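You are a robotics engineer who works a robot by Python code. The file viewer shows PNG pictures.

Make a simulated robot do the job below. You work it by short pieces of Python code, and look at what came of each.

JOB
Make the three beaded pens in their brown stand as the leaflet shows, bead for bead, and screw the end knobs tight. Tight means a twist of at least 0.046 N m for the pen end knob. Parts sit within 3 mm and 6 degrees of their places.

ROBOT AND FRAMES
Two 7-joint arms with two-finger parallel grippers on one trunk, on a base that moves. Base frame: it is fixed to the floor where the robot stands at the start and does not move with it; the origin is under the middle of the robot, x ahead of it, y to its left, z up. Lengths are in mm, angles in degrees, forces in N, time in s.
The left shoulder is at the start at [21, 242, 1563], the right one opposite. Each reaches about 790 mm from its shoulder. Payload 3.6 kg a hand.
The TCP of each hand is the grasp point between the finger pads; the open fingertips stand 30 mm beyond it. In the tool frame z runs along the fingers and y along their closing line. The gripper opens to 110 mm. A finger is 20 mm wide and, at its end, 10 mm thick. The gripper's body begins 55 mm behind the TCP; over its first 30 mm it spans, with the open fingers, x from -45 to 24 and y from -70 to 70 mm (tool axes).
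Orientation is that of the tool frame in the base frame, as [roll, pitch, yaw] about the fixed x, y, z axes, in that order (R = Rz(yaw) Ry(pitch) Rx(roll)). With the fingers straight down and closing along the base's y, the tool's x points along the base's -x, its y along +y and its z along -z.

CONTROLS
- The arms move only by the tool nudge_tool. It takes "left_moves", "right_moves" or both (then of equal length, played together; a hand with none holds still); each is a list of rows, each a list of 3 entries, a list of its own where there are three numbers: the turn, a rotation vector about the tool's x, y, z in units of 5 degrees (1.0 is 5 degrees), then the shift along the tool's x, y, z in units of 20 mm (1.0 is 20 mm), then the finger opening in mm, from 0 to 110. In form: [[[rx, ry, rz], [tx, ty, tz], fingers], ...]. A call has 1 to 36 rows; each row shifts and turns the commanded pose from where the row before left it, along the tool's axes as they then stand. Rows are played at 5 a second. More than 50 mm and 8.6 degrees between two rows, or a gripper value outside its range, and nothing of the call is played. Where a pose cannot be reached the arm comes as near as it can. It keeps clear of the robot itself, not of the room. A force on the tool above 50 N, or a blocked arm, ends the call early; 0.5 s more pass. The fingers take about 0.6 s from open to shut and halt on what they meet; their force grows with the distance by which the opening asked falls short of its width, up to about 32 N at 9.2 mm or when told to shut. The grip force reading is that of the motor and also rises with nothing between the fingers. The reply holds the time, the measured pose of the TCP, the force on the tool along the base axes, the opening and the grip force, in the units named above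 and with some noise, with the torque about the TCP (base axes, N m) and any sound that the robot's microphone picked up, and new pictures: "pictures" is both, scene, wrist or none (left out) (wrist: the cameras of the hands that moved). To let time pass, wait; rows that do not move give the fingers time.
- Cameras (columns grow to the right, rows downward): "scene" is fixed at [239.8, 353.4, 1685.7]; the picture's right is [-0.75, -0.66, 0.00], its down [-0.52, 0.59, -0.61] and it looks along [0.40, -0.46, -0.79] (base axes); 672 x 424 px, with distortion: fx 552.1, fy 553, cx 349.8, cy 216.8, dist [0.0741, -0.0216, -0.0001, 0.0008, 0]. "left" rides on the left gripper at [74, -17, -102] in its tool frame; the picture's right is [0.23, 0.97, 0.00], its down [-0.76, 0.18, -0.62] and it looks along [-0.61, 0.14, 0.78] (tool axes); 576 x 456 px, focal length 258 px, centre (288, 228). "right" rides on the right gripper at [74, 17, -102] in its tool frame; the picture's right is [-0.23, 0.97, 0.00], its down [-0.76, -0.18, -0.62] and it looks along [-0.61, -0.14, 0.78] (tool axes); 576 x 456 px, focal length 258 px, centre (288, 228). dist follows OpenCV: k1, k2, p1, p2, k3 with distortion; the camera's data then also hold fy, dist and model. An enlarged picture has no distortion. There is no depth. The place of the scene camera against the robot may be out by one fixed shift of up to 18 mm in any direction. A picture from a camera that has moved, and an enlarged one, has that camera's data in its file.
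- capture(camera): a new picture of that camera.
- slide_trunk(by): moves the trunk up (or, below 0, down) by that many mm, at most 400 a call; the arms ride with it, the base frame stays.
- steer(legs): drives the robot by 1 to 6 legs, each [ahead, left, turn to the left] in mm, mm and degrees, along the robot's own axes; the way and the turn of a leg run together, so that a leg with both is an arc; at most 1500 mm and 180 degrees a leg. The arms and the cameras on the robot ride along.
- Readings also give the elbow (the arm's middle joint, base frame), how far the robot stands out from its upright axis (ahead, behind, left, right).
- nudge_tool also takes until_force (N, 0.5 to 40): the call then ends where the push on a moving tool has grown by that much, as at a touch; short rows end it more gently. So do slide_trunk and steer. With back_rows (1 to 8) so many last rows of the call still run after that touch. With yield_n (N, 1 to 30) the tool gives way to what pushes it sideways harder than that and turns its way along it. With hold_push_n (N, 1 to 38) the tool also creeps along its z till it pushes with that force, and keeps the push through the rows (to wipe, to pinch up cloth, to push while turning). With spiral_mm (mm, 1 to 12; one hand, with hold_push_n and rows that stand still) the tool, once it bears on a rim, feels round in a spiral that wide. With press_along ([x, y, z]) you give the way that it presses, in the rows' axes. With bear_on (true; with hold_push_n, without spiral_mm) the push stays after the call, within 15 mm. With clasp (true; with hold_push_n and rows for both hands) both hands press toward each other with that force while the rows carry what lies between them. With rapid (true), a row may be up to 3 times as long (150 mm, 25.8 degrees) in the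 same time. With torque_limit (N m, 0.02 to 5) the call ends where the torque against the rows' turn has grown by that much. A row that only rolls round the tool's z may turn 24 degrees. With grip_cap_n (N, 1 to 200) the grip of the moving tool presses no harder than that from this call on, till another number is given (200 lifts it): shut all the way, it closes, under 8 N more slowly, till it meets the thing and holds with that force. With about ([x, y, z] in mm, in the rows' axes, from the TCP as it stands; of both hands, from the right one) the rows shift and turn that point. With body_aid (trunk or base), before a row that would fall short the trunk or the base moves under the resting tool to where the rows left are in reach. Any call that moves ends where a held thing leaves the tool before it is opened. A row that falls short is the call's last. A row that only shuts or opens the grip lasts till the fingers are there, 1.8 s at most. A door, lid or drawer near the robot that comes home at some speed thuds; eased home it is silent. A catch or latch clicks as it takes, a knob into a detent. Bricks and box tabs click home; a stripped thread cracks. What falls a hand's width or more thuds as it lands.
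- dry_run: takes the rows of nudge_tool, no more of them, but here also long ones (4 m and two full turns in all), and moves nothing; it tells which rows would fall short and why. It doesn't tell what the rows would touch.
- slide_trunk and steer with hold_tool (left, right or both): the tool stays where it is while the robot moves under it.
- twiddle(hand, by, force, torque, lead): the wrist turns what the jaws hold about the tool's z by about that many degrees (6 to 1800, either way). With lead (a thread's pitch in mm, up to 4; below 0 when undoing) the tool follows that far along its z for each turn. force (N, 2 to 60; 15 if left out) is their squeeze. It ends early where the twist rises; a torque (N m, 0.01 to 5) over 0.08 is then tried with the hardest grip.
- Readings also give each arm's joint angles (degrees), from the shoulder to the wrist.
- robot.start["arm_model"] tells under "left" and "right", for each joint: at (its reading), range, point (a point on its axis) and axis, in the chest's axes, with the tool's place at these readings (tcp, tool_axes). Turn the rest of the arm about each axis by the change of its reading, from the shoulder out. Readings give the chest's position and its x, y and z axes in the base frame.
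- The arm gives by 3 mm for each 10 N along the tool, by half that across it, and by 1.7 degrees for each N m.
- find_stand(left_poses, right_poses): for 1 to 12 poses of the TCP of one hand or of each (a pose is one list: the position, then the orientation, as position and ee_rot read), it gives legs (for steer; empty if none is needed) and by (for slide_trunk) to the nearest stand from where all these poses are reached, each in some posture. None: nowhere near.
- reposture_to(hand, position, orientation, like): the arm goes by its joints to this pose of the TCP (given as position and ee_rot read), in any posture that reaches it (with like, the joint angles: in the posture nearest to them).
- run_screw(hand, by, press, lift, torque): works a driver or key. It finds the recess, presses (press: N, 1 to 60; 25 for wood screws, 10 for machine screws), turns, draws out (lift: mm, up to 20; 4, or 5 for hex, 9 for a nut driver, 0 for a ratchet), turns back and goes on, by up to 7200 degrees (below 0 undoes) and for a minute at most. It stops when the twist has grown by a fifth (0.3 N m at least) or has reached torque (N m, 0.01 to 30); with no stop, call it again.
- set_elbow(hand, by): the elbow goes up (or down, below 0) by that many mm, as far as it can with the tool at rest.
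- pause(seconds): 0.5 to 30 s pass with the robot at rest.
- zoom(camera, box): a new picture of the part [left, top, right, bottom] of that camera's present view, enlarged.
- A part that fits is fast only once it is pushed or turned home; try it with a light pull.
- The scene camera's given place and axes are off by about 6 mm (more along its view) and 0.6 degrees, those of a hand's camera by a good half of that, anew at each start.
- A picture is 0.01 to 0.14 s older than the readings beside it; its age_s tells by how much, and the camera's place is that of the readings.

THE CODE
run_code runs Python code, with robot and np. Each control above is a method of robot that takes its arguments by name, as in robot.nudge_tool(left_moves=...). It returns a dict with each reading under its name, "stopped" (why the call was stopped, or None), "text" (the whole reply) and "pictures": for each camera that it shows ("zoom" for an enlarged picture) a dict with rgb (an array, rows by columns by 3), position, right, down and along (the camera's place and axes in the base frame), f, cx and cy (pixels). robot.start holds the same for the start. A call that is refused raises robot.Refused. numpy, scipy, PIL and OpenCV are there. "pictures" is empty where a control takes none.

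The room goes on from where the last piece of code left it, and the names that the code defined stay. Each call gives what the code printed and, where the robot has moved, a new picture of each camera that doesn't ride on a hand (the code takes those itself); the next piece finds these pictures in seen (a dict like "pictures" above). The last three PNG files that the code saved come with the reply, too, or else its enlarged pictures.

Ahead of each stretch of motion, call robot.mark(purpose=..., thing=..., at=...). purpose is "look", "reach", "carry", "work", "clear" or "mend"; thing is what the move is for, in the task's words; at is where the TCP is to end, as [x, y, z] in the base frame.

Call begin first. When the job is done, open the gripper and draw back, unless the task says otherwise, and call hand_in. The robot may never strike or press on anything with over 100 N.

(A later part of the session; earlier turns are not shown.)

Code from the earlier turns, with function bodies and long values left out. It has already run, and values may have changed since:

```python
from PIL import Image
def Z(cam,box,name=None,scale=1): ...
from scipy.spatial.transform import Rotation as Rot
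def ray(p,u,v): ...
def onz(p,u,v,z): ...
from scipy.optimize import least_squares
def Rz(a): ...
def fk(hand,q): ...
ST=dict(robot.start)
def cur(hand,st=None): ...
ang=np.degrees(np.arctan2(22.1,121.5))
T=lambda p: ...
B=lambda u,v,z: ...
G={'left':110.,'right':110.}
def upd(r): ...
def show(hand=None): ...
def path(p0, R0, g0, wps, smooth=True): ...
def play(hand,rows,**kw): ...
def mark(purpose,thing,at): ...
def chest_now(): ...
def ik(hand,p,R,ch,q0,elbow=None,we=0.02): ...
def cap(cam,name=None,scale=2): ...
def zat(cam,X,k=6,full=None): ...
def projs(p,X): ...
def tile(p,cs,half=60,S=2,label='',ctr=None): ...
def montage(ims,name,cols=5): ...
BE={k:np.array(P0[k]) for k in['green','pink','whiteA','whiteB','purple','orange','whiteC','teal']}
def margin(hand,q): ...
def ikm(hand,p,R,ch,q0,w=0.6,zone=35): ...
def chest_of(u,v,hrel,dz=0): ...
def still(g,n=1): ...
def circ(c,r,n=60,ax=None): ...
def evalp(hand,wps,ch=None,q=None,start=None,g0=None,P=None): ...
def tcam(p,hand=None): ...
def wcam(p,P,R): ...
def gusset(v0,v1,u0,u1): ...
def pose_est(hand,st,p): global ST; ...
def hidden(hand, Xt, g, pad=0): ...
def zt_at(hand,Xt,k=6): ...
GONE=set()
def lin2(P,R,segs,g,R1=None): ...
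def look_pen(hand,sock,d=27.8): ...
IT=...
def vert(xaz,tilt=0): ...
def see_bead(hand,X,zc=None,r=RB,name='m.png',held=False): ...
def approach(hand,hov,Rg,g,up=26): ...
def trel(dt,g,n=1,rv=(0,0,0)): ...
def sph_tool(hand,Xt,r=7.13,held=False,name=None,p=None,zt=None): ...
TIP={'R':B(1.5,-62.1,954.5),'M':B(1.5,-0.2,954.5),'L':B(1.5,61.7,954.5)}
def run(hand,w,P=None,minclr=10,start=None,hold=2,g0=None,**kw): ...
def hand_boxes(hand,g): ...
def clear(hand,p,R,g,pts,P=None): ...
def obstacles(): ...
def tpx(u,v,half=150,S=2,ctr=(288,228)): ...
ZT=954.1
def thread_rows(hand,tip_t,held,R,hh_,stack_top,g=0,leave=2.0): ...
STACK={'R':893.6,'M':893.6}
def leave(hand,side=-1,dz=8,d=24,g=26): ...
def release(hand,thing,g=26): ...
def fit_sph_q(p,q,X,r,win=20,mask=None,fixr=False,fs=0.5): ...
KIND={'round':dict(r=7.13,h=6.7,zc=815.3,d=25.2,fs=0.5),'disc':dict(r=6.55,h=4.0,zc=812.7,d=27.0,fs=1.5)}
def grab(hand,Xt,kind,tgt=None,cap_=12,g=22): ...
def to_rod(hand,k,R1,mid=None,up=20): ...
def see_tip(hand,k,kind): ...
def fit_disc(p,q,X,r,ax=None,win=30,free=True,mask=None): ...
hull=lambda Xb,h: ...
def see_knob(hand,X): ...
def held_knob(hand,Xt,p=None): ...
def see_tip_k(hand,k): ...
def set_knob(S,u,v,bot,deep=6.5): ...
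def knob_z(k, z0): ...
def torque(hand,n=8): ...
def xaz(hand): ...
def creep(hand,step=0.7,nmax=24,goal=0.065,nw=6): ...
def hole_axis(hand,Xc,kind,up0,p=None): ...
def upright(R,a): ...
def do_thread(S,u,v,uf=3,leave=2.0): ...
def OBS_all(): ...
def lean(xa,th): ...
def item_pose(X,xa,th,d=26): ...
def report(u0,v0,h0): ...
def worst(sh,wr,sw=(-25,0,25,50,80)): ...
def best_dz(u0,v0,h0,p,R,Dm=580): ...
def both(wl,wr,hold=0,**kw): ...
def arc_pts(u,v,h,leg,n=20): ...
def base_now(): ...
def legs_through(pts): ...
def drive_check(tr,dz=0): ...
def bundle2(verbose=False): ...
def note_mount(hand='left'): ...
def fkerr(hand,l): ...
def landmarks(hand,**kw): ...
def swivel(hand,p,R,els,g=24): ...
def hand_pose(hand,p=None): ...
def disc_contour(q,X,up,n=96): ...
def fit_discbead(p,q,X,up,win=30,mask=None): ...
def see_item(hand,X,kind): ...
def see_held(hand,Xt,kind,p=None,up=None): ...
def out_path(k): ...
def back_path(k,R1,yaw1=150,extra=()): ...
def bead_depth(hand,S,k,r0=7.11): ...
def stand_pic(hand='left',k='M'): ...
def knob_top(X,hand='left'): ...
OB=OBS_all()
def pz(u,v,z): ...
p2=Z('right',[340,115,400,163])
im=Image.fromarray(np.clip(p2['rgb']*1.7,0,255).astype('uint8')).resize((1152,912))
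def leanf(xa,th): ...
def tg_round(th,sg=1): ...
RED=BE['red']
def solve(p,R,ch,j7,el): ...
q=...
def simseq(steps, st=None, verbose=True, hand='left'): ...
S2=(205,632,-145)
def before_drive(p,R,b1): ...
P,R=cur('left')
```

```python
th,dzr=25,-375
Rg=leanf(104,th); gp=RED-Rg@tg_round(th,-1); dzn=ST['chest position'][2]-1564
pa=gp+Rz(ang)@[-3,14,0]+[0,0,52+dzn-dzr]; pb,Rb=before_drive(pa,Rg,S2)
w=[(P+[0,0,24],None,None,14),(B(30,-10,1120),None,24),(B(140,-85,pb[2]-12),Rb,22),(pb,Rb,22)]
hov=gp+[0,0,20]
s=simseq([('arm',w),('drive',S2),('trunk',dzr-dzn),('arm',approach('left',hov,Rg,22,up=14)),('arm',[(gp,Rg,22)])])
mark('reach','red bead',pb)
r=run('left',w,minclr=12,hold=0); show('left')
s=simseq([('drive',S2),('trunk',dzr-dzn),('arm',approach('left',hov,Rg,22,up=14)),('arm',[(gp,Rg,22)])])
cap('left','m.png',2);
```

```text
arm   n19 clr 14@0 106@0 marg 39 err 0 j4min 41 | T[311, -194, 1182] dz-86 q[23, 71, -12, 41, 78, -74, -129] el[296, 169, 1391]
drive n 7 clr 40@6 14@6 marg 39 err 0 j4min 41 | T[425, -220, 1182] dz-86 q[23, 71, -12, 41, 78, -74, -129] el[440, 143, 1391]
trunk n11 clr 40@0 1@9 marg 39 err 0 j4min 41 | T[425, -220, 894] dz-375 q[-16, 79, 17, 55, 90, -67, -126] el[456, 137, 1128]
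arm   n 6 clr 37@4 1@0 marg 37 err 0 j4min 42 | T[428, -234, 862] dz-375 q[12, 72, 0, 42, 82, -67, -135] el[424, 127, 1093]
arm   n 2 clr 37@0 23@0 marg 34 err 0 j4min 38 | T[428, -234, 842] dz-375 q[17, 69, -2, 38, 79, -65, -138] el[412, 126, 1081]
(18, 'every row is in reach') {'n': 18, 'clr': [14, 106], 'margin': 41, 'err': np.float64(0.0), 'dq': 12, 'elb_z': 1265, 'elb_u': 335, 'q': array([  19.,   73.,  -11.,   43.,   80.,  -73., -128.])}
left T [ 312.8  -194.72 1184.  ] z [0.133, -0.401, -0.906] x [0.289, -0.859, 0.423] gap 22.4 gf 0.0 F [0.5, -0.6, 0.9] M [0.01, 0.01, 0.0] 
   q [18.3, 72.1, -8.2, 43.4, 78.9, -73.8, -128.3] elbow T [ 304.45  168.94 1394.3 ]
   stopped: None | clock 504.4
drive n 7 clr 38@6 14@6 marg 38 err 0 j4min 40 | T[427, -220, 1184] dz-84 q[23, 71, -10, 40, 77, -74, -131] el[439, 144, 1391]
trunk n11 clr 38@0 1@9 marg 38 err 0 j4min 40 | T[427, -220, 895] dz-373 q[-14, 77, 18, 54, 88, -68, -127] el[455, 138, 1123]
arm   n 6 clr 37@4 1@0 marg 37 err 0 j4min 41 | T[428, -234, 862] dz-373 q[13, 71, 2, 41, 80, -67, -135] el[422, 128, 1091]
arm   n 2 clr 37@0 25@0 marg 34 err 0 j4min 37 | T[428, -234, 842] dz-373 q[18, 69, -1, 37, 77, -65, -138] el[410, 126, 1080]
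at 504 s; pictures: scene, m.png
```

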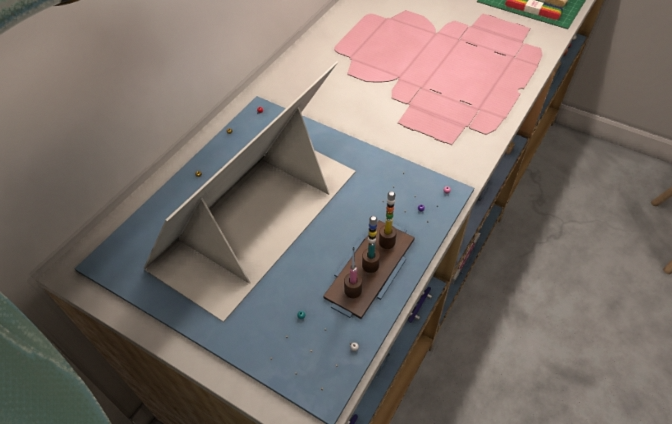

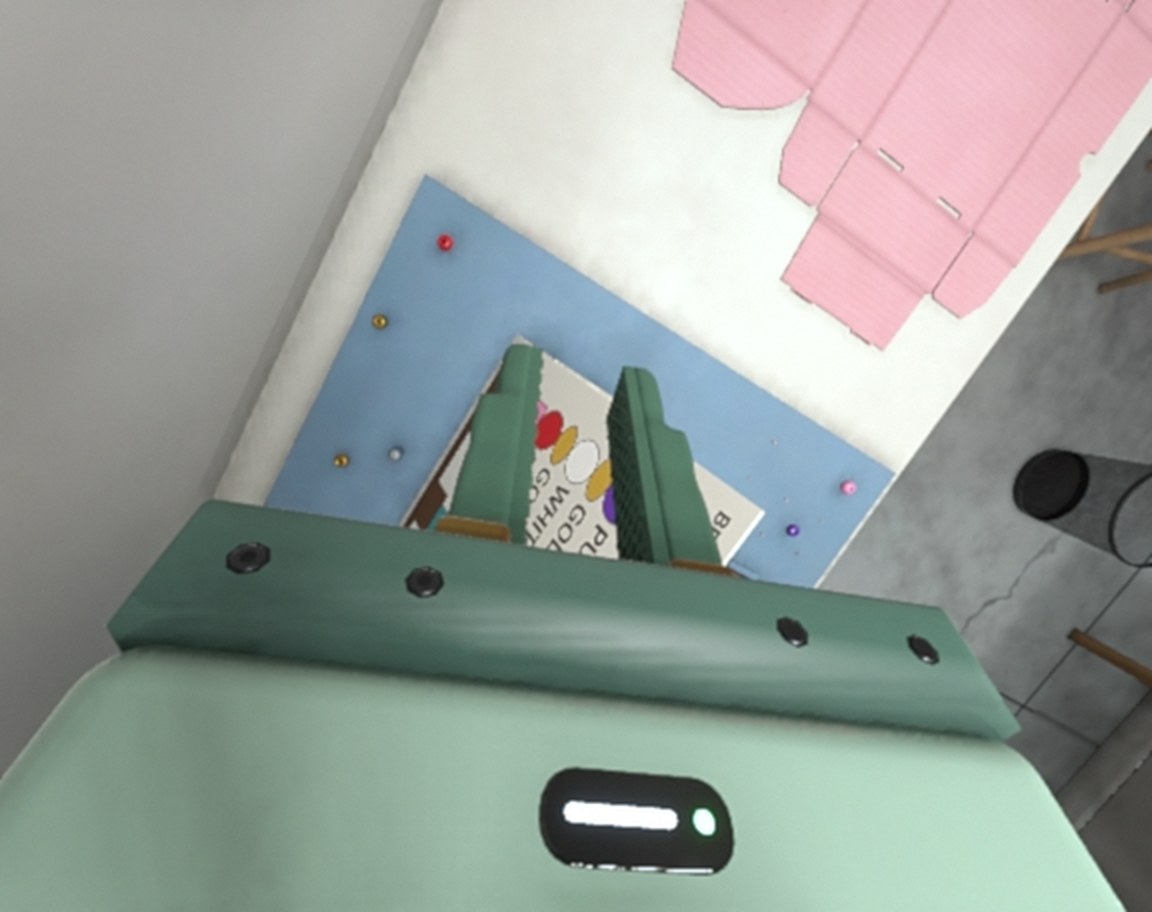

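```python
def elbow_to(z,hand='left'):
    p,R=cur(hand); ch=chest_now(); q=np.array(ST[hand+'_joint angles']); pc=ch[1].T@(p-ch[0]); Rc=ch[1].T@R
    z0=(ch[1]@fk(hand,q)[2][3]+ch[0])[2]
    for zz in np.linspace(z0,z,6)[1:]:
        q0=q.copy()
        def f(q):
            a,b,pts=fk(hand,q); return np.concatenate([a-pc,Rot.from_matrix(b@Rc.T).as_rotvec()*200,(q-q0)*0.02,[0.3*((ch[1]@pts[3]+ch[0])[2]-zz)]])
        q=least_squares(f,q0).x
    return dict(q=q,p=p,R=R,g=max(13,G[hand]),base=base_now(),dz=ST['chest position'][2]-1564),T(ch[1]@fk(hand,q)[2][3]+ch[0])
for d in (35,50,62):
    st,el=elbow_to(1394-d); print(d,st['q'].round(0),el.round(0))
    s=simseq([('drive',S2),('trunk',dzr-dzn),('arm',approach('left',hov,Rg,22,up=14)),('arm',[(gp,Rg,22)])],st)
legs,tr=legs_through([S2]); print(legs,drive_check(tr)); print(tr[::3].round(1))
p=cap('left'); p['cam']='left'; P,R,al=hand_pose('left'); q=wcam(p,P,R)
print([T(onz(q,u/2,v/2,808)).round(0) for u,v in [(440,5),(330,258),(228,485)]])
```

```text
35 [  19.   62.   16.   44.   60.  -83. -133.] [ 284.  171. 1359.]
drive n 7 clr 38@6 31@6 marg 37 err 0 j4min 40 | T[427, -220, 1184] dz-84 q[24, 62, 14, 40, 59, -82, -135] el[421, 147, 1364]
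trunk n11 clr 38@0 23@9 marg 37 err 0 j4min 40 | T[427, -220, 895] dz-373 q[6, 63, 32, 54, 66, -86, -131] el[430, 147, 1059]
arm   n 6 clr 37@4 23@0 marg 33 err 0 j4min 41 | T[428, -234, 862] dz-373 q[18, 62, 22, 41, 62, -77, -139] el[404, 133, 1060]
arm   n 2 clr 37@0 41@0 marg 30 err 0 j4min 37 | T[428, -234, 842] dz-373 q[21, 61, 20, 37, 60, -72, -142] el[396, 131, 1056]
50 [  24.   57.   28.   44.   48.  -87. -137.] [ 264.  170. 1344.]
drive n 7 clr 38@6 46@6 marg 33 err 0 j4min 40 | T[427, -220, 1184] dz-84 q[27, 57, 25, 40, 47, -85, -139] el[404, 147, 1351]
trunk n11 clr 38@0 44@7 marg 33 err 0 j4min 40 | T[427, -220, 895] dz-373 q[16, 56, 41, 54, 54, -92, -136] el[404, 146, 1036]
arm   n 6 clr 37@4 45@0 marg 29 err 0 j4min 41 | T[428, -234, 862] dz-373 q[23, 58, 33, 41, 51, -81, -143] el[388, 133, 1046]
arm   n 2 clr 37@0 54@0 marg 27 err 0 j4min 37 | T[428, -234, 842] dz-373 q[24, 57, 31, 37, 49, -76, -145] el[383, 131, 1045]
62 [  32.   50.   44.   44.   29.  -90. -145.] [ 231.  165. 1333.]
drive n 7 clr 38@6 54@6 marg 26 err 0 j4min 40 | T[427, -220, 1184] dz-84 q[33, 52, 40, 40, 30, -88, -145] el[378, 146, 1343]
trunk n11 clr 38@0 53@10 marg 27 err 0 j4min 40 | T[427, -220, 895] dz-373 q[27, 50, 51, 54, 39, -96, -144] el[367, 141, 1020]
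arm   n 6 clr 37@4 54@0 marg 24 err 0 j4min 41 | T[428, -234, 862] dz-373 q[29, 53, 44, 41, 38, -83, -148] el[368, 131, 1036]
arm   n 2 clr 37@0 54@0 marg 23 err 0 j4min 37 | T[428, -234, 842] dz-373 q[29, 54, 41, 37, 38, -78, -149] el[367, 130, 1037]
[[-144.30165722981297, 115.23127189644568, -4.7910037681128586]] {'table': np.float64(309.0), 'wall': np.float64(311.0), 'left': -16, 'right': 447}
[[  20.4  635.9 -140.2]
 [  49.6  636.3 -141. ]
 [  78.7  636.3 -141.7]
 [ 107.9  636.  -142.5]
 [ 137.   635.2 -143.2]
 [ 166.2  634.1 -144. ]
 [ 195.3  632.6 -144.7]]
[array([ 517., -399.,  808.]), array([ 512., -177.,  808.]), array([510.,  60., 808.])]
at 504 s; pictures: none, as the robot has not moved
```

```python
mark('reach','red bead',pa)
r=upd(robot.set_elbow(hand='left',by=-50)); show('left')
s=simseq([('drive',S2)])
legs,tr=legs_through([S2])
r=upd(robot.steer(legs=legs)); print(r['stopped'],base_now(),ST['stands out'],[k for k in r if 'sound' in k or 'cut' in k]); show()
dzn=ST['chest position'][2]-1564
s=simseq([('trunk',dzr-dzn),('arm',approach('left',hov,Rg,22,up=14)),('arm',[(gp,Rg,22)])])
print(note_mount('left'))
a=cap('right'); b=cap('left'); montage([Image.fromarray(a['rgb']),Image.fromarray(b['rgb'])],'m.png',2)
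```

```text
left T [ 312.63 -195.1  1184.4 ] z [0.132, -0.401, -0.906] x [0.29, -0.859, 0.423] gap 22.4 gf 0.1 F [0.5, 0.4, -1.3] M [-0.01, 0.01, 0.03] 
   q [23.5, 57.9, 26.0, 43.5, 50.0, -87.0, -136.1] elbow T [ 263.31  172.46 1344.9 ]
   stopped: None | clock 505.6
drive n 7 clr 38@6 44@6 marg 34 err 0 j4min 40 | T[427, -220, 1184] dz-86 q[27, 58, 24, 40, 49, -85, -138] el[407, 147, 1352]
None (np.float64(203.56348520307523), np.float64(628.5171338093953), np.float64(-145.20899623188714)) [474.0, 302.0, 870.0, 322.0] []
left T [ 422.29 -221.45 1183.6 ] z [0.097, -0.411, -0.906] x [0.216, -0.88, 0.423] gap 22.4 gf 0.0 F [-0.4, -0.1, -0.8] M [0.02, 0.03, 0.0] 
   q [23.4, 57.9, 25.8, 43.6, 50.1, -87.0, -135.9] elbow T [ 408.25  148.44 1345.1 ]
right T [-230.85  533.52 1121.6 ] z [-0.001, 0.004, -1.0] x [-0.629, 0.777, 0.003] gap 25.5 gf 0.0 F [0.1, -0.9, 0.5] M [0.03, 0.01, -0.01] 
   q [22.8, 5.9, -19.2, 99.1, 119.3, 164.5, 33.4] elbow T [ -82.41  750.56 1201.1 ]
   stopped: None | clock 507.5
trunk n11 clr 42@0 43@5 marg 35 err 0 j4min 42 | T[422, -221, 894] dz-375 q[13, 57, 40, 56, 57, -92, -135] el[407, 144, 1035]
arm   n 6 clr 37@4 43@0 marg 31 err 0 j4min 44 | T[428, -234, 862] dz-375 q[19, 58, 34, 44, 53, -82, -141] el[394, 133, 1042]
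arm   n 2 clr 37@0 51@0 marg 29 err 0 j4min 40 | T[428, -234, 842] dz-375 q[20, 58, 32, 40, 52, -77, -143] el[388, 132, 1040]
[ 73.74 -19.   -98.86]
at 508 s; pictures: scene, m.png
```

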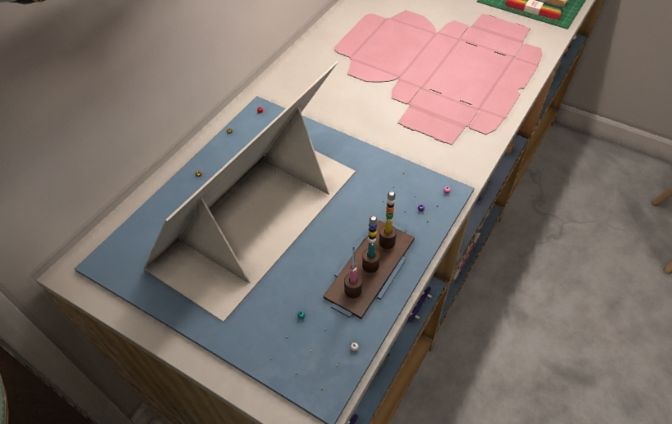

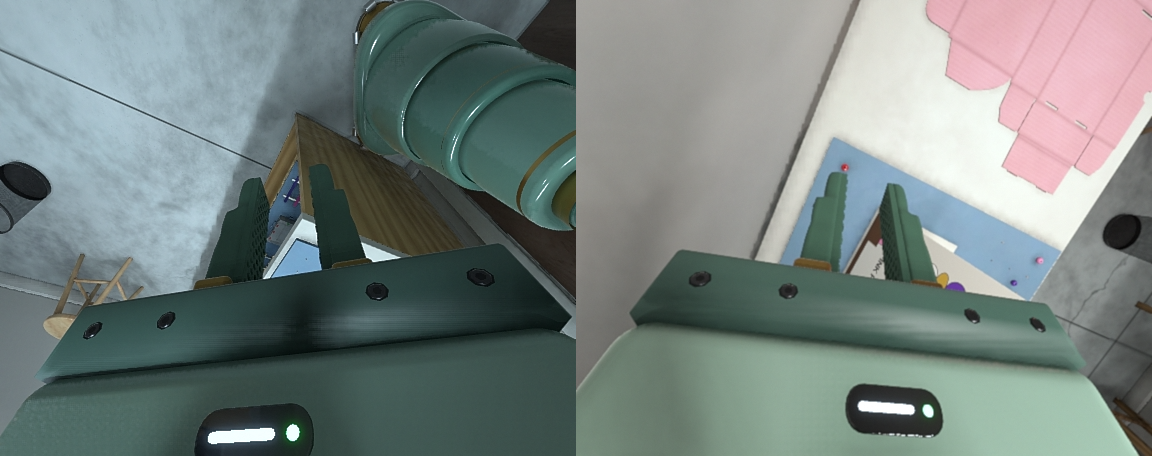

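```python
mark('reach','red bead',gp)
r=upd(robot.slide_trunk(by=float(dzr-dzn))); show(); print(ST['chest position'],T(ST['chest position']),T(chest_of(*base_now(),dzr)[0]),ST['stands out'])
s=simseq([('arm',approach('left',hov,Rg,22,up=14)),('arm',[(gp,Rg,22)])])
Xt,ok,im=see_item('left',RED,'round')
p2=Z('right',[340,115,400,163]); im2=Image.fromarray(np.clip(p2['rgb']*1.7,0,255).astype('uint8'))
montage([im,Image.fromarray(cap('left')['rgb']),Image.fromarray(cap('right')['rgb'])],'m.png',3)
```

```text
left T [ 421.8  -219.63  893.7 ] z [0.098, -0.411, -0.906] x [0.215, -0.881, 0.423] gap 22.4 gf 0.1 F [-0.1, 0.7, 0.2] M [0.0, -0.03, -0.02] 
   q [3.8, 64.0, 31.1, 55.2, 68.0, -85.0, -129.4] elbow T [ 434.42  147.54 1063.9 ]
right T [-232.36  532.48  831.6 ] z [0.0, 0.002, -1.0] x [-0.629, 0.777, 0.002] gap 25.5 gf 0.1 F [1.6, 0.5, -0.1] M [-0.01, 0.01, -0.02] 
   q [27.6, 16.8, -28.8, 110.6, 132.8, 163.6, 48.8] elbow T [-136.58  782.47  913.1 ]
   stopped: None | clock 511.6
[615.4, 542.6, 1189.5] [ 162.22  601.28 1189.5 ] [ 157.34  596.75 1189.  ] [475.0, 302.0, 868.0, 386.0]
arm   n 6 clr 37@4 21@0 marg 35 err 0 j4min 44 | T[428, -234, 862] dz-374 q[13, 63, 23, 44, 64, -77, -137] el[411, 133, 1059]
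arm   n 2 clr 37@0 36@0 marg 32 err 0 j4min 40 | T[428, -234, 842] dz-374 q[16, 62, 21, 40, 63, -73, -140] el[402, 131, 1055]
item [ 429.94 -237.89  812.29] tool [-16.73  -4.3   82.47] by size dz -6.0 ok 0.84 z [893.7, 894.4, 895.1]
at 512 s; pictures: scene, m.png
```

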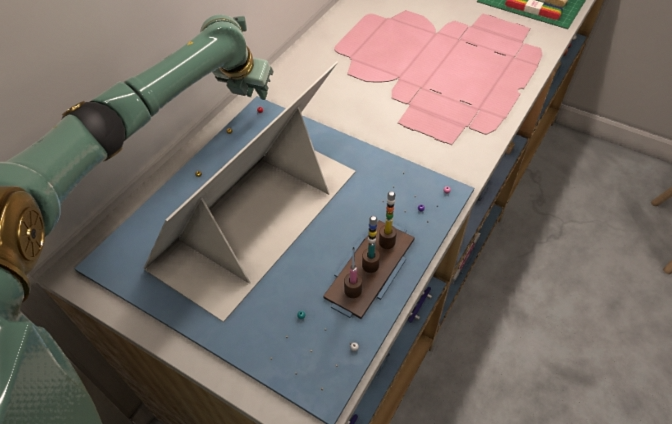

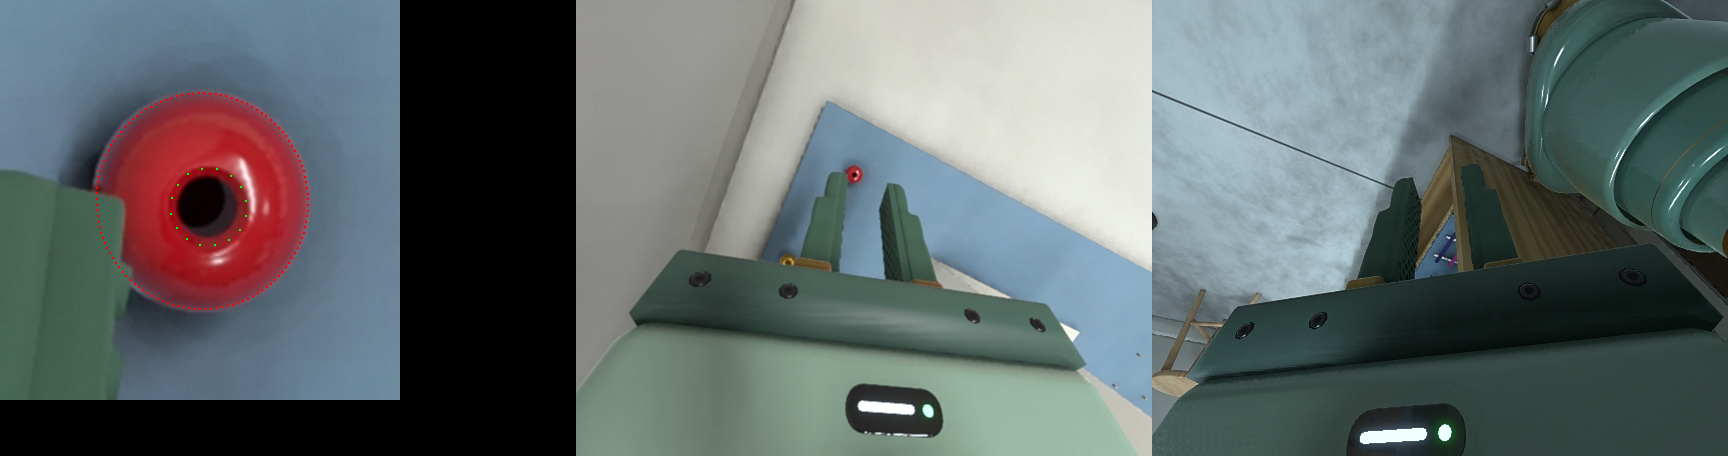

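```python
RED=B(429.7,-238.2,815.3); TG=tg_round(25,-1); gp=RED-Rg@TG; hov=gp+[0,0,16]
w=[(hov+[0,0,12],Rg,22,12),(hov,Rg,22,6)]
r=run('left',w,minclr=15); show('left')
Xt,ok,im=see_item('left',RED,'round'); im.save('m.png'); print(TG)
```

```text
(7, 'every row is in reach') {'n': 7, 'clr': [37, 22], 'margin': 34, 'err': np.float64(0.0), 'dq': 4, 'elb_z': 1060, 'elb_u': 434, 'q': array([  15.,   63.,   22.,   42.,   64.,  -76., -138.])}
left T [ 426.76 -233.74  857.8 ] z [0.102, -0.408, -0.907] x [0.224, -0.879, 0.421] gap 22.4 gf 0.0 F [-0.8, 0.7, -0.5] M [-0.03, 0.01, 0.0] 
   q [16.0, 63.4, 20.4, 41.4, 64.1, -75.3, -137.9] elbow T [ 407.13  130.55 1063.3 ]
   stopped: None | clock 513.5
item [ 429.45 -238.16  814.73] tool [-13.56  -1.74  41.23] by size dz -1.1 ok 1.0 z [857.8, 857.4, 859.0]
[-5.5   0.   26.47]
at 514 s; pictures: scene, m.png
```

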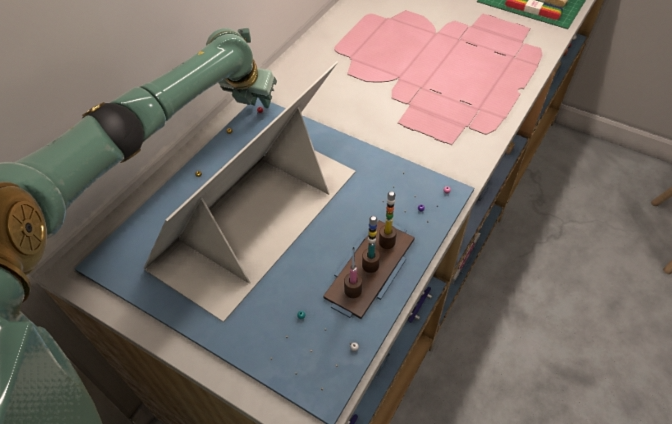

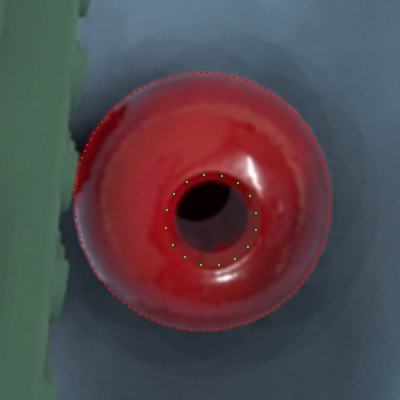

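```python
hz,ok,im=grab('left',Xt,'round',tgt=TG); show('left')
up0=cur('left')[1].T@[0,0,1.]
a,ok2,im2=hole_axis('left',hz,'round',up0); print(up0.round(3))
ps=zat('scene',RED,6)
montage([im,im2,Image.fromarray(ps['rgb'])],'m.png',3)
```

```text
F [0.14, 0.29, 0.51]
held [-5.78 -0.05 26.47] ok 0.89 r 7.14 gap 13.2 grip 9.5
left T [ 426.32 -233.36  841.4 ] z [0.103, -0.408, -0.907] x [0.222, -0.879, 0.421] gap 13.2 gf 9.5 F [0.0, 0.1, 0.6] M [-0.01, 0.04, 0.05] 
   q [18.1, 62.4, 18.5, 38.2, 62.7, -72.2, -140.1] elbow T [ 400.78  129.16 1058.8 ]
   stopped: None | clock 516.1
hole axis [0.427, 0.051, -0.903] off 3.0 ok 0.56
[ 0.42 -0.   -0.91]
at 516 s; pictures: scene
```

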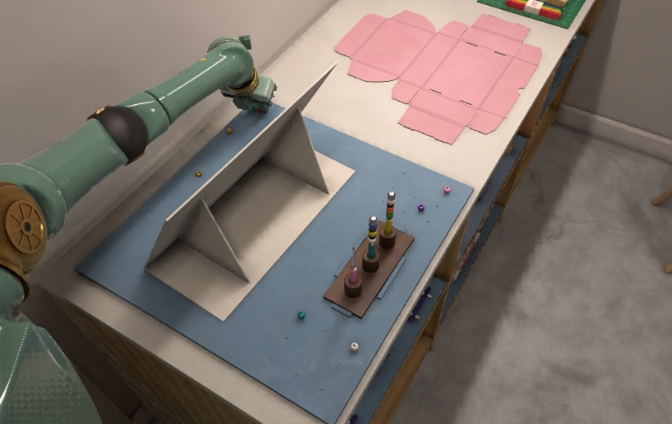

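```python
montage([im,im2],'m.png',2)
HELD=hz.copy(); P,R=cur('left'); dzn=ST['chest position'][2]-1564
for az,dzl in [(104,-140),(120,-140),(104,-110),(120,-100)]:
    R1=Rz(az-104)@R; hv=TIP['L']+[0,0,21]-R1@HELD
    print(az,dzl); s2=simseq([('arm',[(P+[0,0,18],None,0,14),(P+Rz(ang)@[-8,16,62],None,0)]),('trunk',dzl-dzn),('arm',[(B(300,-190,1160),None,0),(B(170,-115,1150),R1,0),(hv+Rz(ang)@[35,-30,60],R1,0),(hv,R1,0,20)]),('arm',[(hv-[0,0,72],R1,0)])])
```

```text
104 -140
arm   n 6 clr 39@0 20@5 marg 33 err 0 j4min 40 | T[418, -217, 903] dz-375 q[1, 64, 34, 59, 69, -88, -127] el[436, 147, 1061]
trunk n 9 clr 47@0 19@0 marg 43 err 0 j4min 46 | T[418, -217, 1138] dz-140 q[18, 63, 15, 46, 62, -86, -129] el[429, 148, 1306]
arm   n18 clr 16@17 27@0 marg 36 err 0 j4min 46 | T[1, 68, 1002] dz-140 q[26, 19, -21, 77, 39, -114, -60] el[249, 255, 1168]
arm   n 5 clr 5@2 18@4 marg 41 err 0 j4min 62 | T[1, 68, 930] dz-140 q[28, 18, -28, 62, 32, -95, -63] el[240, 256, 1170]
120 -140
arm   n 6 clr 39@0 20@5 marg 33 err 0 j4min 40 | T[418, -217, 903] dz-375 q[1, 64, 34, 59, 69, -88, -127] el[436, 147, 1061]
trunk n 9 clr 47@0 19@0 marg 43 err 0 j4min 46 | T[418, -217, 1138] dz-140 q[18, 63, 15, 46, 62, -86, -129] el[429, 148, 1306]
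arm   n18 clr 16@17 27@0 marg 28 err 0 j4min 46 | T[-1, 67, 1002] dz-140 q[30, 14, -17, 70, 37, -121, -45] el[219, 263, 1174]
arm   n 5 clr 5@2 38@3 marg 37 err 0 j4min 53 | T[-1, 67, 930] dz-140 q[32, 14, -25, 53, 31, -100, -49] el[209, 261, 1180]
104 -110
arm   n 6 clr 39@0 20@5 marg 33 err 0 j4min 40 | T[418, -217, 903] dz-375 q[1, 64, 34, 59, 69, -88, -127] el[436, 147, 1061]
trunk n10 clr 47@0 19@0 marg 43 err 0 j4min 46 | T[418, -217, 1168] dz-110 q[18, 63, 15, 46, 62, -86, -129] el[429, 148, 1336]
arm   n18 clr 16@17 27@0 marg 40 err 0 j4min 46 | T[1, 68, 1002] dz-110 q[26, 17, -21, 72, 33, -107, -63] el[245, 263, 1194]
arm   n 5 clr 5@2 41@3 marg 39 err 0 j4min 53 | T[1, 68, 930] dz-110 q[29, 16, -28, 53, 26, -87, -66] el[226, 264, 1200]
120 -100
arm   n 6 clr 39@0 20@5 marg 33 err 0 j4min 40 | T[418, -217, 903] dz-375 q[1, 64, 34, 59, 69, -88, -127] el[436, 147, 1061]
trunk n10 clr 47@0 19@0 marg 43 err 0 j4min 46 | T[418, -217, 1178] dz-100 q[18, 63, 15, 46, 62, -86, -129] el[429, 148, 1346]
arm   n18 clr 16@17 27@0 marg 35 err 0 j4min 46 | T[-1, 67, 1002] dz-100 q[30, 12, -18, 61, 30, -109, -50] el[213, 270, 1212]
arm   n 5 clr 5@2 62@4 marg 33 err 0 j4min 37 | T[-1, 67, 930] dz-100 q[36, 10, -26, 37, 23, -86, -54] el[184, 268, 1229]
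at 516 s; pictures: m.png
```

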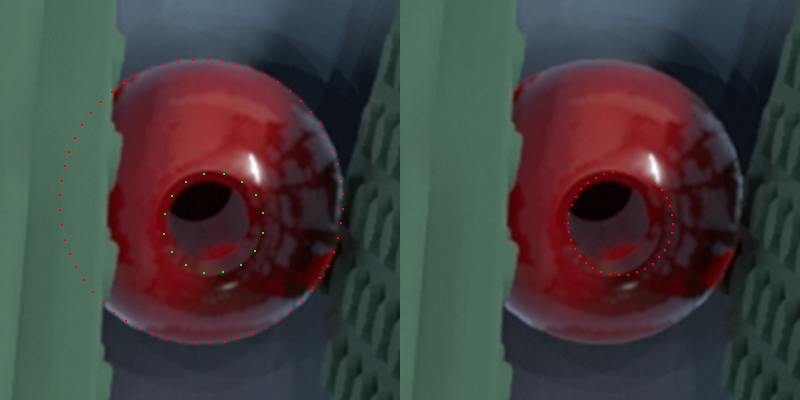

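```python
az,dzl=110,-110; R1=Rz(az-104)@R; off=Rz(ang+az)@[-14,0,0]; hv=TIP['L']+[0,0,19]-R1@HELD+off
w1=[(P+[0,0,16],None,0,14),(P+Rz(ang)@[-10,8,48],None,0,20)]
w2=[(B(300,-190,1160),None,0),(B(170,-115,1150),R1,0),(hv+Rz(ang)@[30,-28,55],R1,0),(hv+[0,0,3],R1,0,22),(hv,R1,0,5)]
simseq([('arm',w1),('trunk',dzl-dzn),('arm',w2)])
mark('carry','red bead onto the pink pen',hv); GONE.add('red')
r=run('left',w1,minclr=15,hold=0,g0=13.2)
r=upd(robot.slide_trunk(by=float(dzl-dzn))); show('left')
assert r['stopped'] is None and ST['left_finger_gap']>12
r=run('left',w2,minclr=12,hold=3,g0=13.2); show('left')
S=see_tip('left','L','round'); montage(S['ims'],'m.png',2)
```

```text
arm   n 6 clr 39@0 28@5 marg 33 err 0 j4min 40 | T[416, -225, 889] dz-375 q[6, 64, 29, 54, 68, -84, -129] el[426, 140, 1062]
trunk n10 clr 48@0 29@0 marg 37 err 0 j4min 39 | T[416, -225, 1154] dz-110 q[25, 62, 11, 39, 58, -81, -134] el[412, 141, 1339]
arm   n18 clr 18@17 40@0 marg 37 err 0 j4min 39 | T[5, 55, 1000] dz-110 q[28, 16, -19, 67, 32, -107, -60] el[235, 260, 1200]
(5, 'every row is in reach') {'n': 5, 'clr': [39, 30], 'margin': 32, 'err': np.float64(0.0), 'dq': 5, 'elb_z': 1058, 'elb_u': 425, 'q': array([   8.,   64.,   27.,   52.,   67.,  -84., -130.])}
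left T [ 418.48 -223.4  1153.8 ] z [0.104, -0.41, -0.906] x [0.222, -0.879, 0.423] gap 13.2 gf 10.3 F [-0.2, -0.8, -0.6] M [0.03, 0.0, 0.02] 
   q [21.3, 65.9, 4.8, 41.1, 66.7, -79.0, -130.9] elbow T [ 427.3   143.04 1345.2 ]
   stopped: None | clock 521.4
(17, 'every row is in reach') {'n': 17, 'clr': [17, 26], 'margin': 40, 'err': np.float64(0.0), 'dq': 9, 'elb_z': 1208, 'elb_u': 429, 'q': array([  30.,   22.,  -28.,   68.,   40., -107.,  -54.])}
left T [   4.08   54.85 1000.1 ] z [0.144, -0.401, -0.905] x [0.312, -0.849, 0.426] gap 13.2 gf 9.2 F [-0.1, -0.3, 0.3] M [-0.05, 0.02, -0.07] 
   q [30.1, 22.4, -29.0, 68.7, 41.0, -107.5, -53.0] elbow T [ 249.1   237.35 1208.9 ]
   stopped: None | clock 526.4
held [-5.62 -0.08 26.47] ok 0.89 r 6.97 gap 13.2 grip 9.2
tip expected in tool [-26.66  -0.02  38.63] z [1000.1, 1000.8, 1000.6]
at 526 s; pictures: scene, m.png
```

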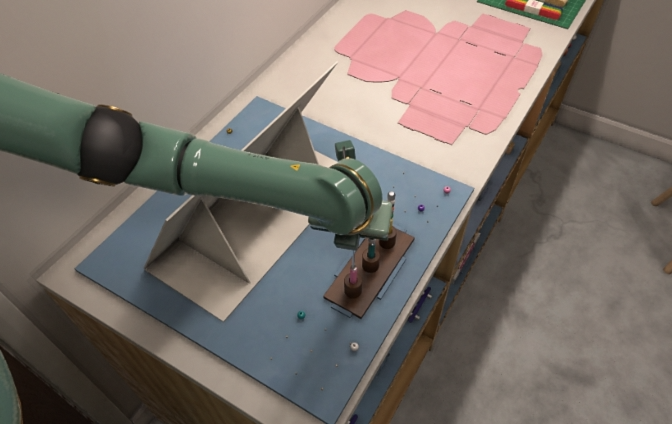

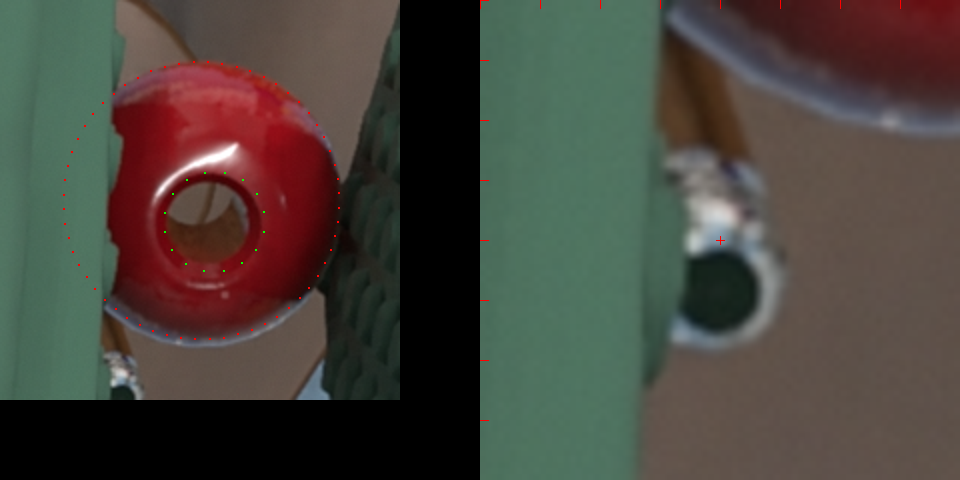

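```python
def align(S,u,v,held,gap_=4.0):
    hand,k,K=S['hand'],S['k'],KIND[S['kind']]; uv=tpx(u,v,40,6,S['ctr']); q=wcam(S['p'],S['P'],S['R'])
    Xw=onz(q,*uv,ZT); tip_t=S['R'].T@(Xw-S['P']); dn=S['R'].T@np.array([0,0,-1.]); gap=(tip_t-held)@dn; lat=(tip_t-held)-gap*dn; gap-=K['h']
    print('tip',T(Xw),'lateral',lat,'gap',round(gap,1)); S['tipw']=Xw
    n=2 if np.linalg.norm(lat)<5 else 3
    play(hand,trel(lat+(gap-gap_-2)*dn,0,n)+trel(2*dn,0,1)+still(0,2)); return dn
def check_pic(hand,held,dn,gap_,h):
    p=zt_at(hand,held+dn*25,k=5); q=tcam(p); ax=np.linalg.svd(dn[None])[2][[1,2,0]].T; t0=h+gap_
    cs=[projs(q,[held+t*dn for t in np.arange(0,t0+60,3.)]),projs(q,circ(held+dn*(t0+ZT-893.6),5.5,30,ax)),projs(q,circ(held+dn*(t0+ZT-854),15.5,40,ax)),projs(q,circ(held+dn*t0,1.5,12,ax))]
    return tile(p,cs,210,2,ctr=(288,228))
HELD=np.array([-5.75,-0.05,26.47])
dn=align(S,238,290,HELD); show('left')
check_pic('left',HELD,dn,4,6.7).save('m.png')
```

```text
tip [  1.94  63.12 954.1 ] lateral [-13.25   0.13  -6.23] gap 13.2
left T [ -0.63  70.86 990.8 ] z [0.151, -0.397, -0.906] x [0.311, -0.85, 0.424] gap 13.2 gf 9.9 F [-0.6, 0.3, 0.2] M [0.01, 0.06, 0.02] 
   q [29.6, 20.9, -29.9, 68.2, 39.9, -107.1, -51.7] elbow T [ 241.15  243.37 1203.8 ]
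   stopped: None | clock 528.3
at 528 s; pictures: scene, m.png
```

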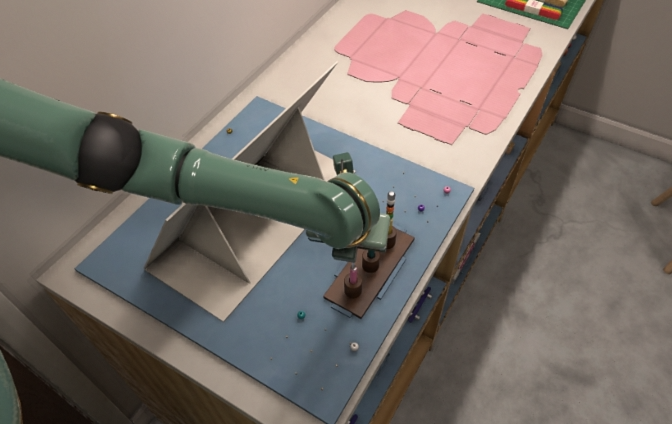

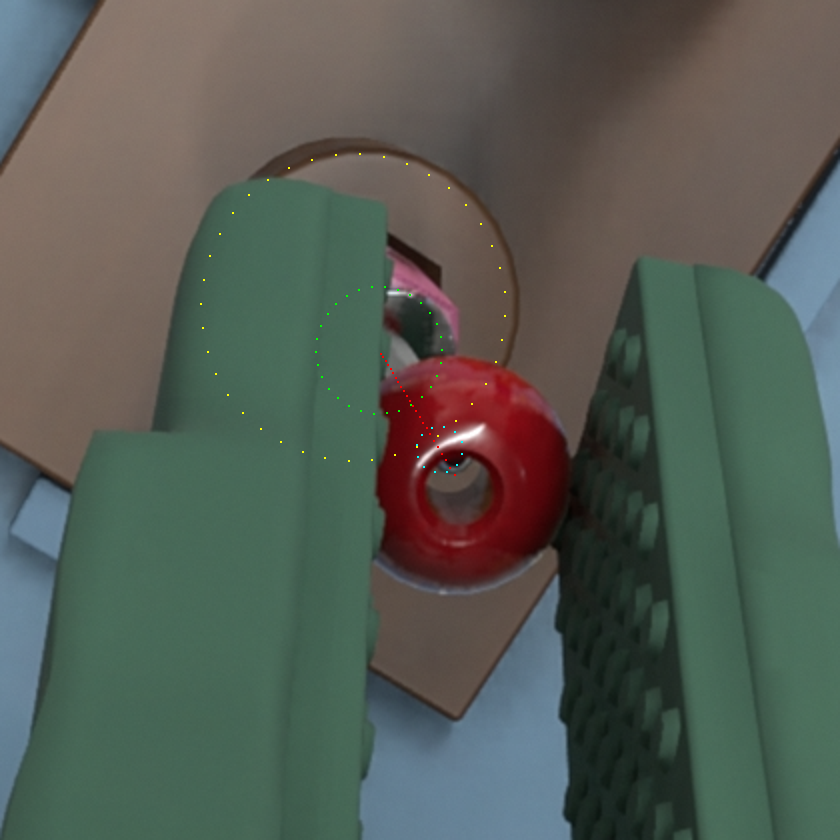

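```python
def hole_pic(hand,held,dn,gap_,h):
    p=zt_at(hand,held+dn*(h+gap_),k=6); q=tcam(p); ax=np.linalg.svd(dn[None])[2][[1,2,0]].T; t0=h+gap_
    c=projs(q,held+dn*t0)[0]; ctr=np.round(c)
    im=tile(p,[projs(q,circ(held+dn*t0,1.5,24,ax)),projs(q,circ(held+dn*t0,0.9,16,ax)),projs(q,circ(held+dn*h,2.0,24,ax))],50,8,ctr=ctr)
    return im,dict(q=q,ctr=ctr,X=held+dn*t0,dn=dn)
def hole_off(H,u,v):
    uv=tpx(u,v,50,8,H['ctr']); o,d=ray(H['q'],*uv); t=((H['X']-o)@H['dn'])/(d@H['dn']); return o+t*d-H['X']
im,H=hole_pic('left',HELD,dn,4,6.7); Image.fromarray(np.clip(np.array(im)*1.5,0,255).astype('uint8')).save('m.png')
```

```text
at 528 s; pictures: m.png
```

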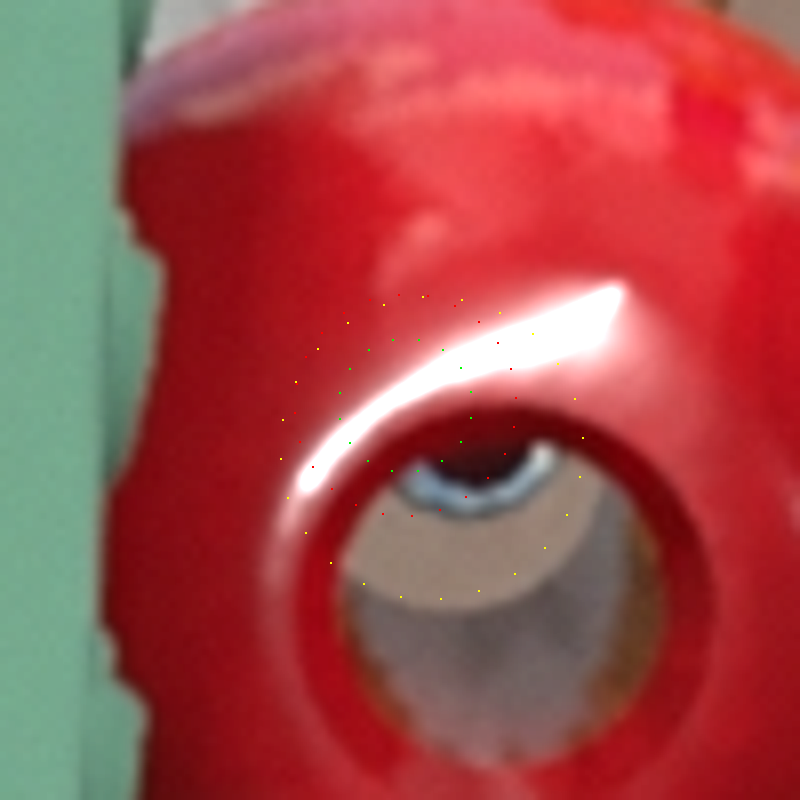

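```python
def slide_down(hand,k,lat,dn,gap_,held,leave=2.0,uf=3):
    total=gap_+(ZT-STACK[k])-leave; z0=hand_pose(hand)[0][2]; b=gap_-1+4
    rows=trel(lat+1*dn,0,2)+trel(b*dn,0,int(np.ceil(b/2.5)))+trel((total-1-b)*dn,0,max(1,int(np.ceil((total-1-b)/5))))
    r=play(hand,rows,until_force=uf); print('lat',np.round(lat,2),'total',round(total,1),'went',round(z0-hand_pose(hand)[0][2],1),'F',ST[hand+'_force'],'gap',ST[hand+'_finger_gap'])
    p=zt_at(hand,held-dn*8,k=4); return r['stopped'] is None,tile(p,[],200,1,ctr=(288,228))
lat=hole_off(H,457,414)
print(evalp('left',[(cur('left')[0]-[0,0,63],None,0)],P=OB,g0=13))
mark('carry','red bead onto the pink pen',cur('left')[0]-[0,0,62.5])
ok,im=slide_down('left','L',lat,dn,4,HELD); show('left')
ps=zat('scene',TIP['L']-[0,0,50],6); montage([im,Image.fromarray(ps['rgb'])],'m.png',2)
```

```text
{'n': 4, 'clr': [0, 51], 'margin': 40, 'err': np.float64(0.0), 'dq': 7, 'elb_z': 1206, 'elb_u': 240, 'q': array([ 33.,  17., -36.,  50.,  33., -89., -56.])}
lat [0.01 0.72 0.01] total 62.5 went 62.5 F [-0.7, 0.3, 1.4] gap 13.2
left T [  0.51  68.21 928.3 ] z [0.147, -0.396, -0.906] x [0.308, -0.852, 0.423] gap 13.2 gf 9.4 F [-0.7, 0.3, 1.4] M [-0.02, -0.02, -0.01] 
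   q [32.9, 17.8, -36.0, 50.6, 33.3, -88.7, -56.7] elbow T [ 220.52  250.68 1207.9 ]
   stopped: None | clock 532.1
at 532 s; pictures: scene, m.png
```

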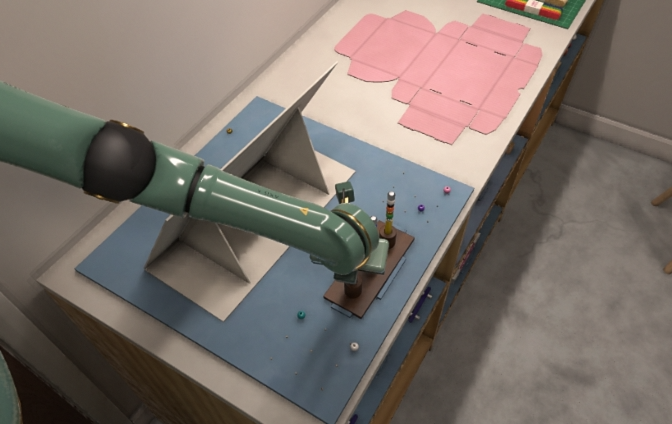

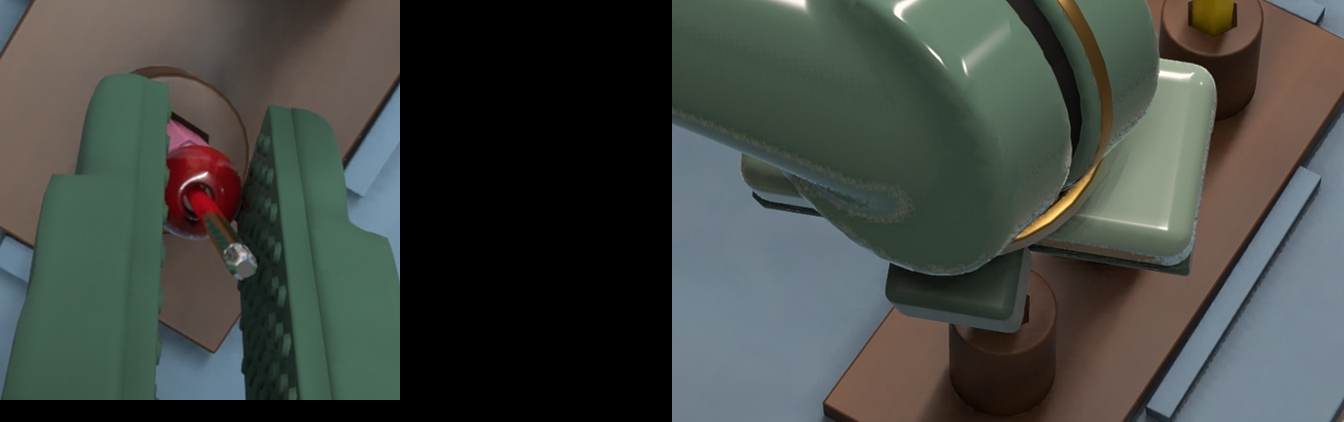

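```python
release('left','red bead'); STACK['L']+=13.0; OB=OBS_all(); OBA=obstacles()
P,R=cur('left'); dzn=ST['chest position'][2]-1564; G2=IT['gold2']; print(T(G2),dzn)
def tg_disc(th,sg=1):
    s,c=np.sin(np.radians(th)),np.cos(np.radians(th)); x=min(6.3,th*0.55); hb=30*c+10*s+0.7-3.4
    return np.array([sg*x,0,(hb-x*s)/c])
print(tg_disc(12),tg_disc(8),tg_disc(15))
up=ZT+16-(P+R@[-10,0,30])[2]; print(up)
for az,th,dzg in [(100,12,-270),(100,12,-290),(100,15,-260)]:
    Rg=leanf(az,th); gp=G2-Rg@tg_disc(th,-1); hov=gp+[0,0,16]; zt=1150
    pa=gp+Rz(ang)@[-25,10,0]; pa[2]=zt
    print(az,th,dzg); simseq([('arm',[(P+[0,0,up],None,26,18),(B(50,30,1090),None,24),(B(165,-70,1148),Rg,22),(B(300,-125,1152),Rg,22),(pa,Rg,22)]),('trunk',dzg-dzn),('arm',approach('left',hov,Rg,22,up=20)),('arm',[(gp,Rg,22)])])
```

```text
[ 448.77 -150.37  812.7 ] -110.90000000000009
[ 6.3   0.   28.03] [ 4.4   0.   28.06] [ 6.3  0.  28.2]
73.1152505823909
100 12 -270
arm   n20 clr 6@0 -9@19 marg 36 err 0 j4min 49 | T[424, -141, 1150] dz-111 q[-1, 58, 35, 63, 77, -109, -122] el[465, 182, 1304]
trunk n 6 clr 36@1 -9@3 marg 50 err 0 j4min 63 | T[424, -141, 991] dz-270 q[-4, 58, 40, 66, 78, -110, -122] el[463, 182, 1141]
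arm   n 9 clr 12@5 -6@0 marg 23 err 0 j4min 33 | T[449, -151, 857] dz-270 q[12, 55, 24, 33, 63, -77, -149] el[415, 164, 1129]
arm   n 2 clr 12@0 23@0 marg 17 err 0 j4min 24 | T[449, -151, 841] dz-270 q[18, 55, 20, 24, 61, -71, -155] el[400, 154, 1134]
100 12 -290
arm   n20 clr 6@0 -9@19 marg 36 err 0 j4min 49 | T[424, -141, 1150] dz-111 q[-1, 58, 35, 63, 77, -109, -122] el[465, 182, 1304]
trunk n 7 clr 36@0 -9@2 marg 50 err 0 j4min 63 | T[424, -141, 971] dz-290 q[-5, 57, 42, 67, 78, -110, -122] el[462, 182, 1119]
arm   n 8 clr 12@4 -6@0 marg 28 err 0 j4min 42 | T[449, -151, 857] dz-290 q[6, 55, 30, 42, 66, -83, -144] el[428, 171, 1105]
arm   n 2 clr 12@0 15@0 marg 24 err 0 j4min 37 | T[449, -151, 841] dz-290 q[9, 54, 27, 37, 64, -79, -148] el[419, 166, 1105]
100 15 -260
arm   n20 clr 6@0 -17@19 marg 36 err 0 j4min 49 | T[424, -139, 1150] dz-111 q[-5, 57, 37, 68, 75, -106, -121] el[473, 191, 1298]
trunk n 5 clr 37@0 -17@0 marg 51 err 0 j4min 68 | T[424, -139, 1001] dz-260 q[-7, 57, 41, 70, 76, -107, -121] el[471, 191, 1146]
arm   n 9 clr 12@5 -15@0 marg 24 err 0 j4min 36 | T[449, -149, 858] dz-260 q[8, 53, 25, 36, 61, -73, -148] el[422, 175, 1129]
arm   n 2 clr 12@0 19@0 marg 19 err 0 j4min 29 | T[449, -149, 842] dz-260 q[13, 53, 21, 29, 60, -68, -153] el[409, 167, 1132]
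at 533 s; pictures: scene
```

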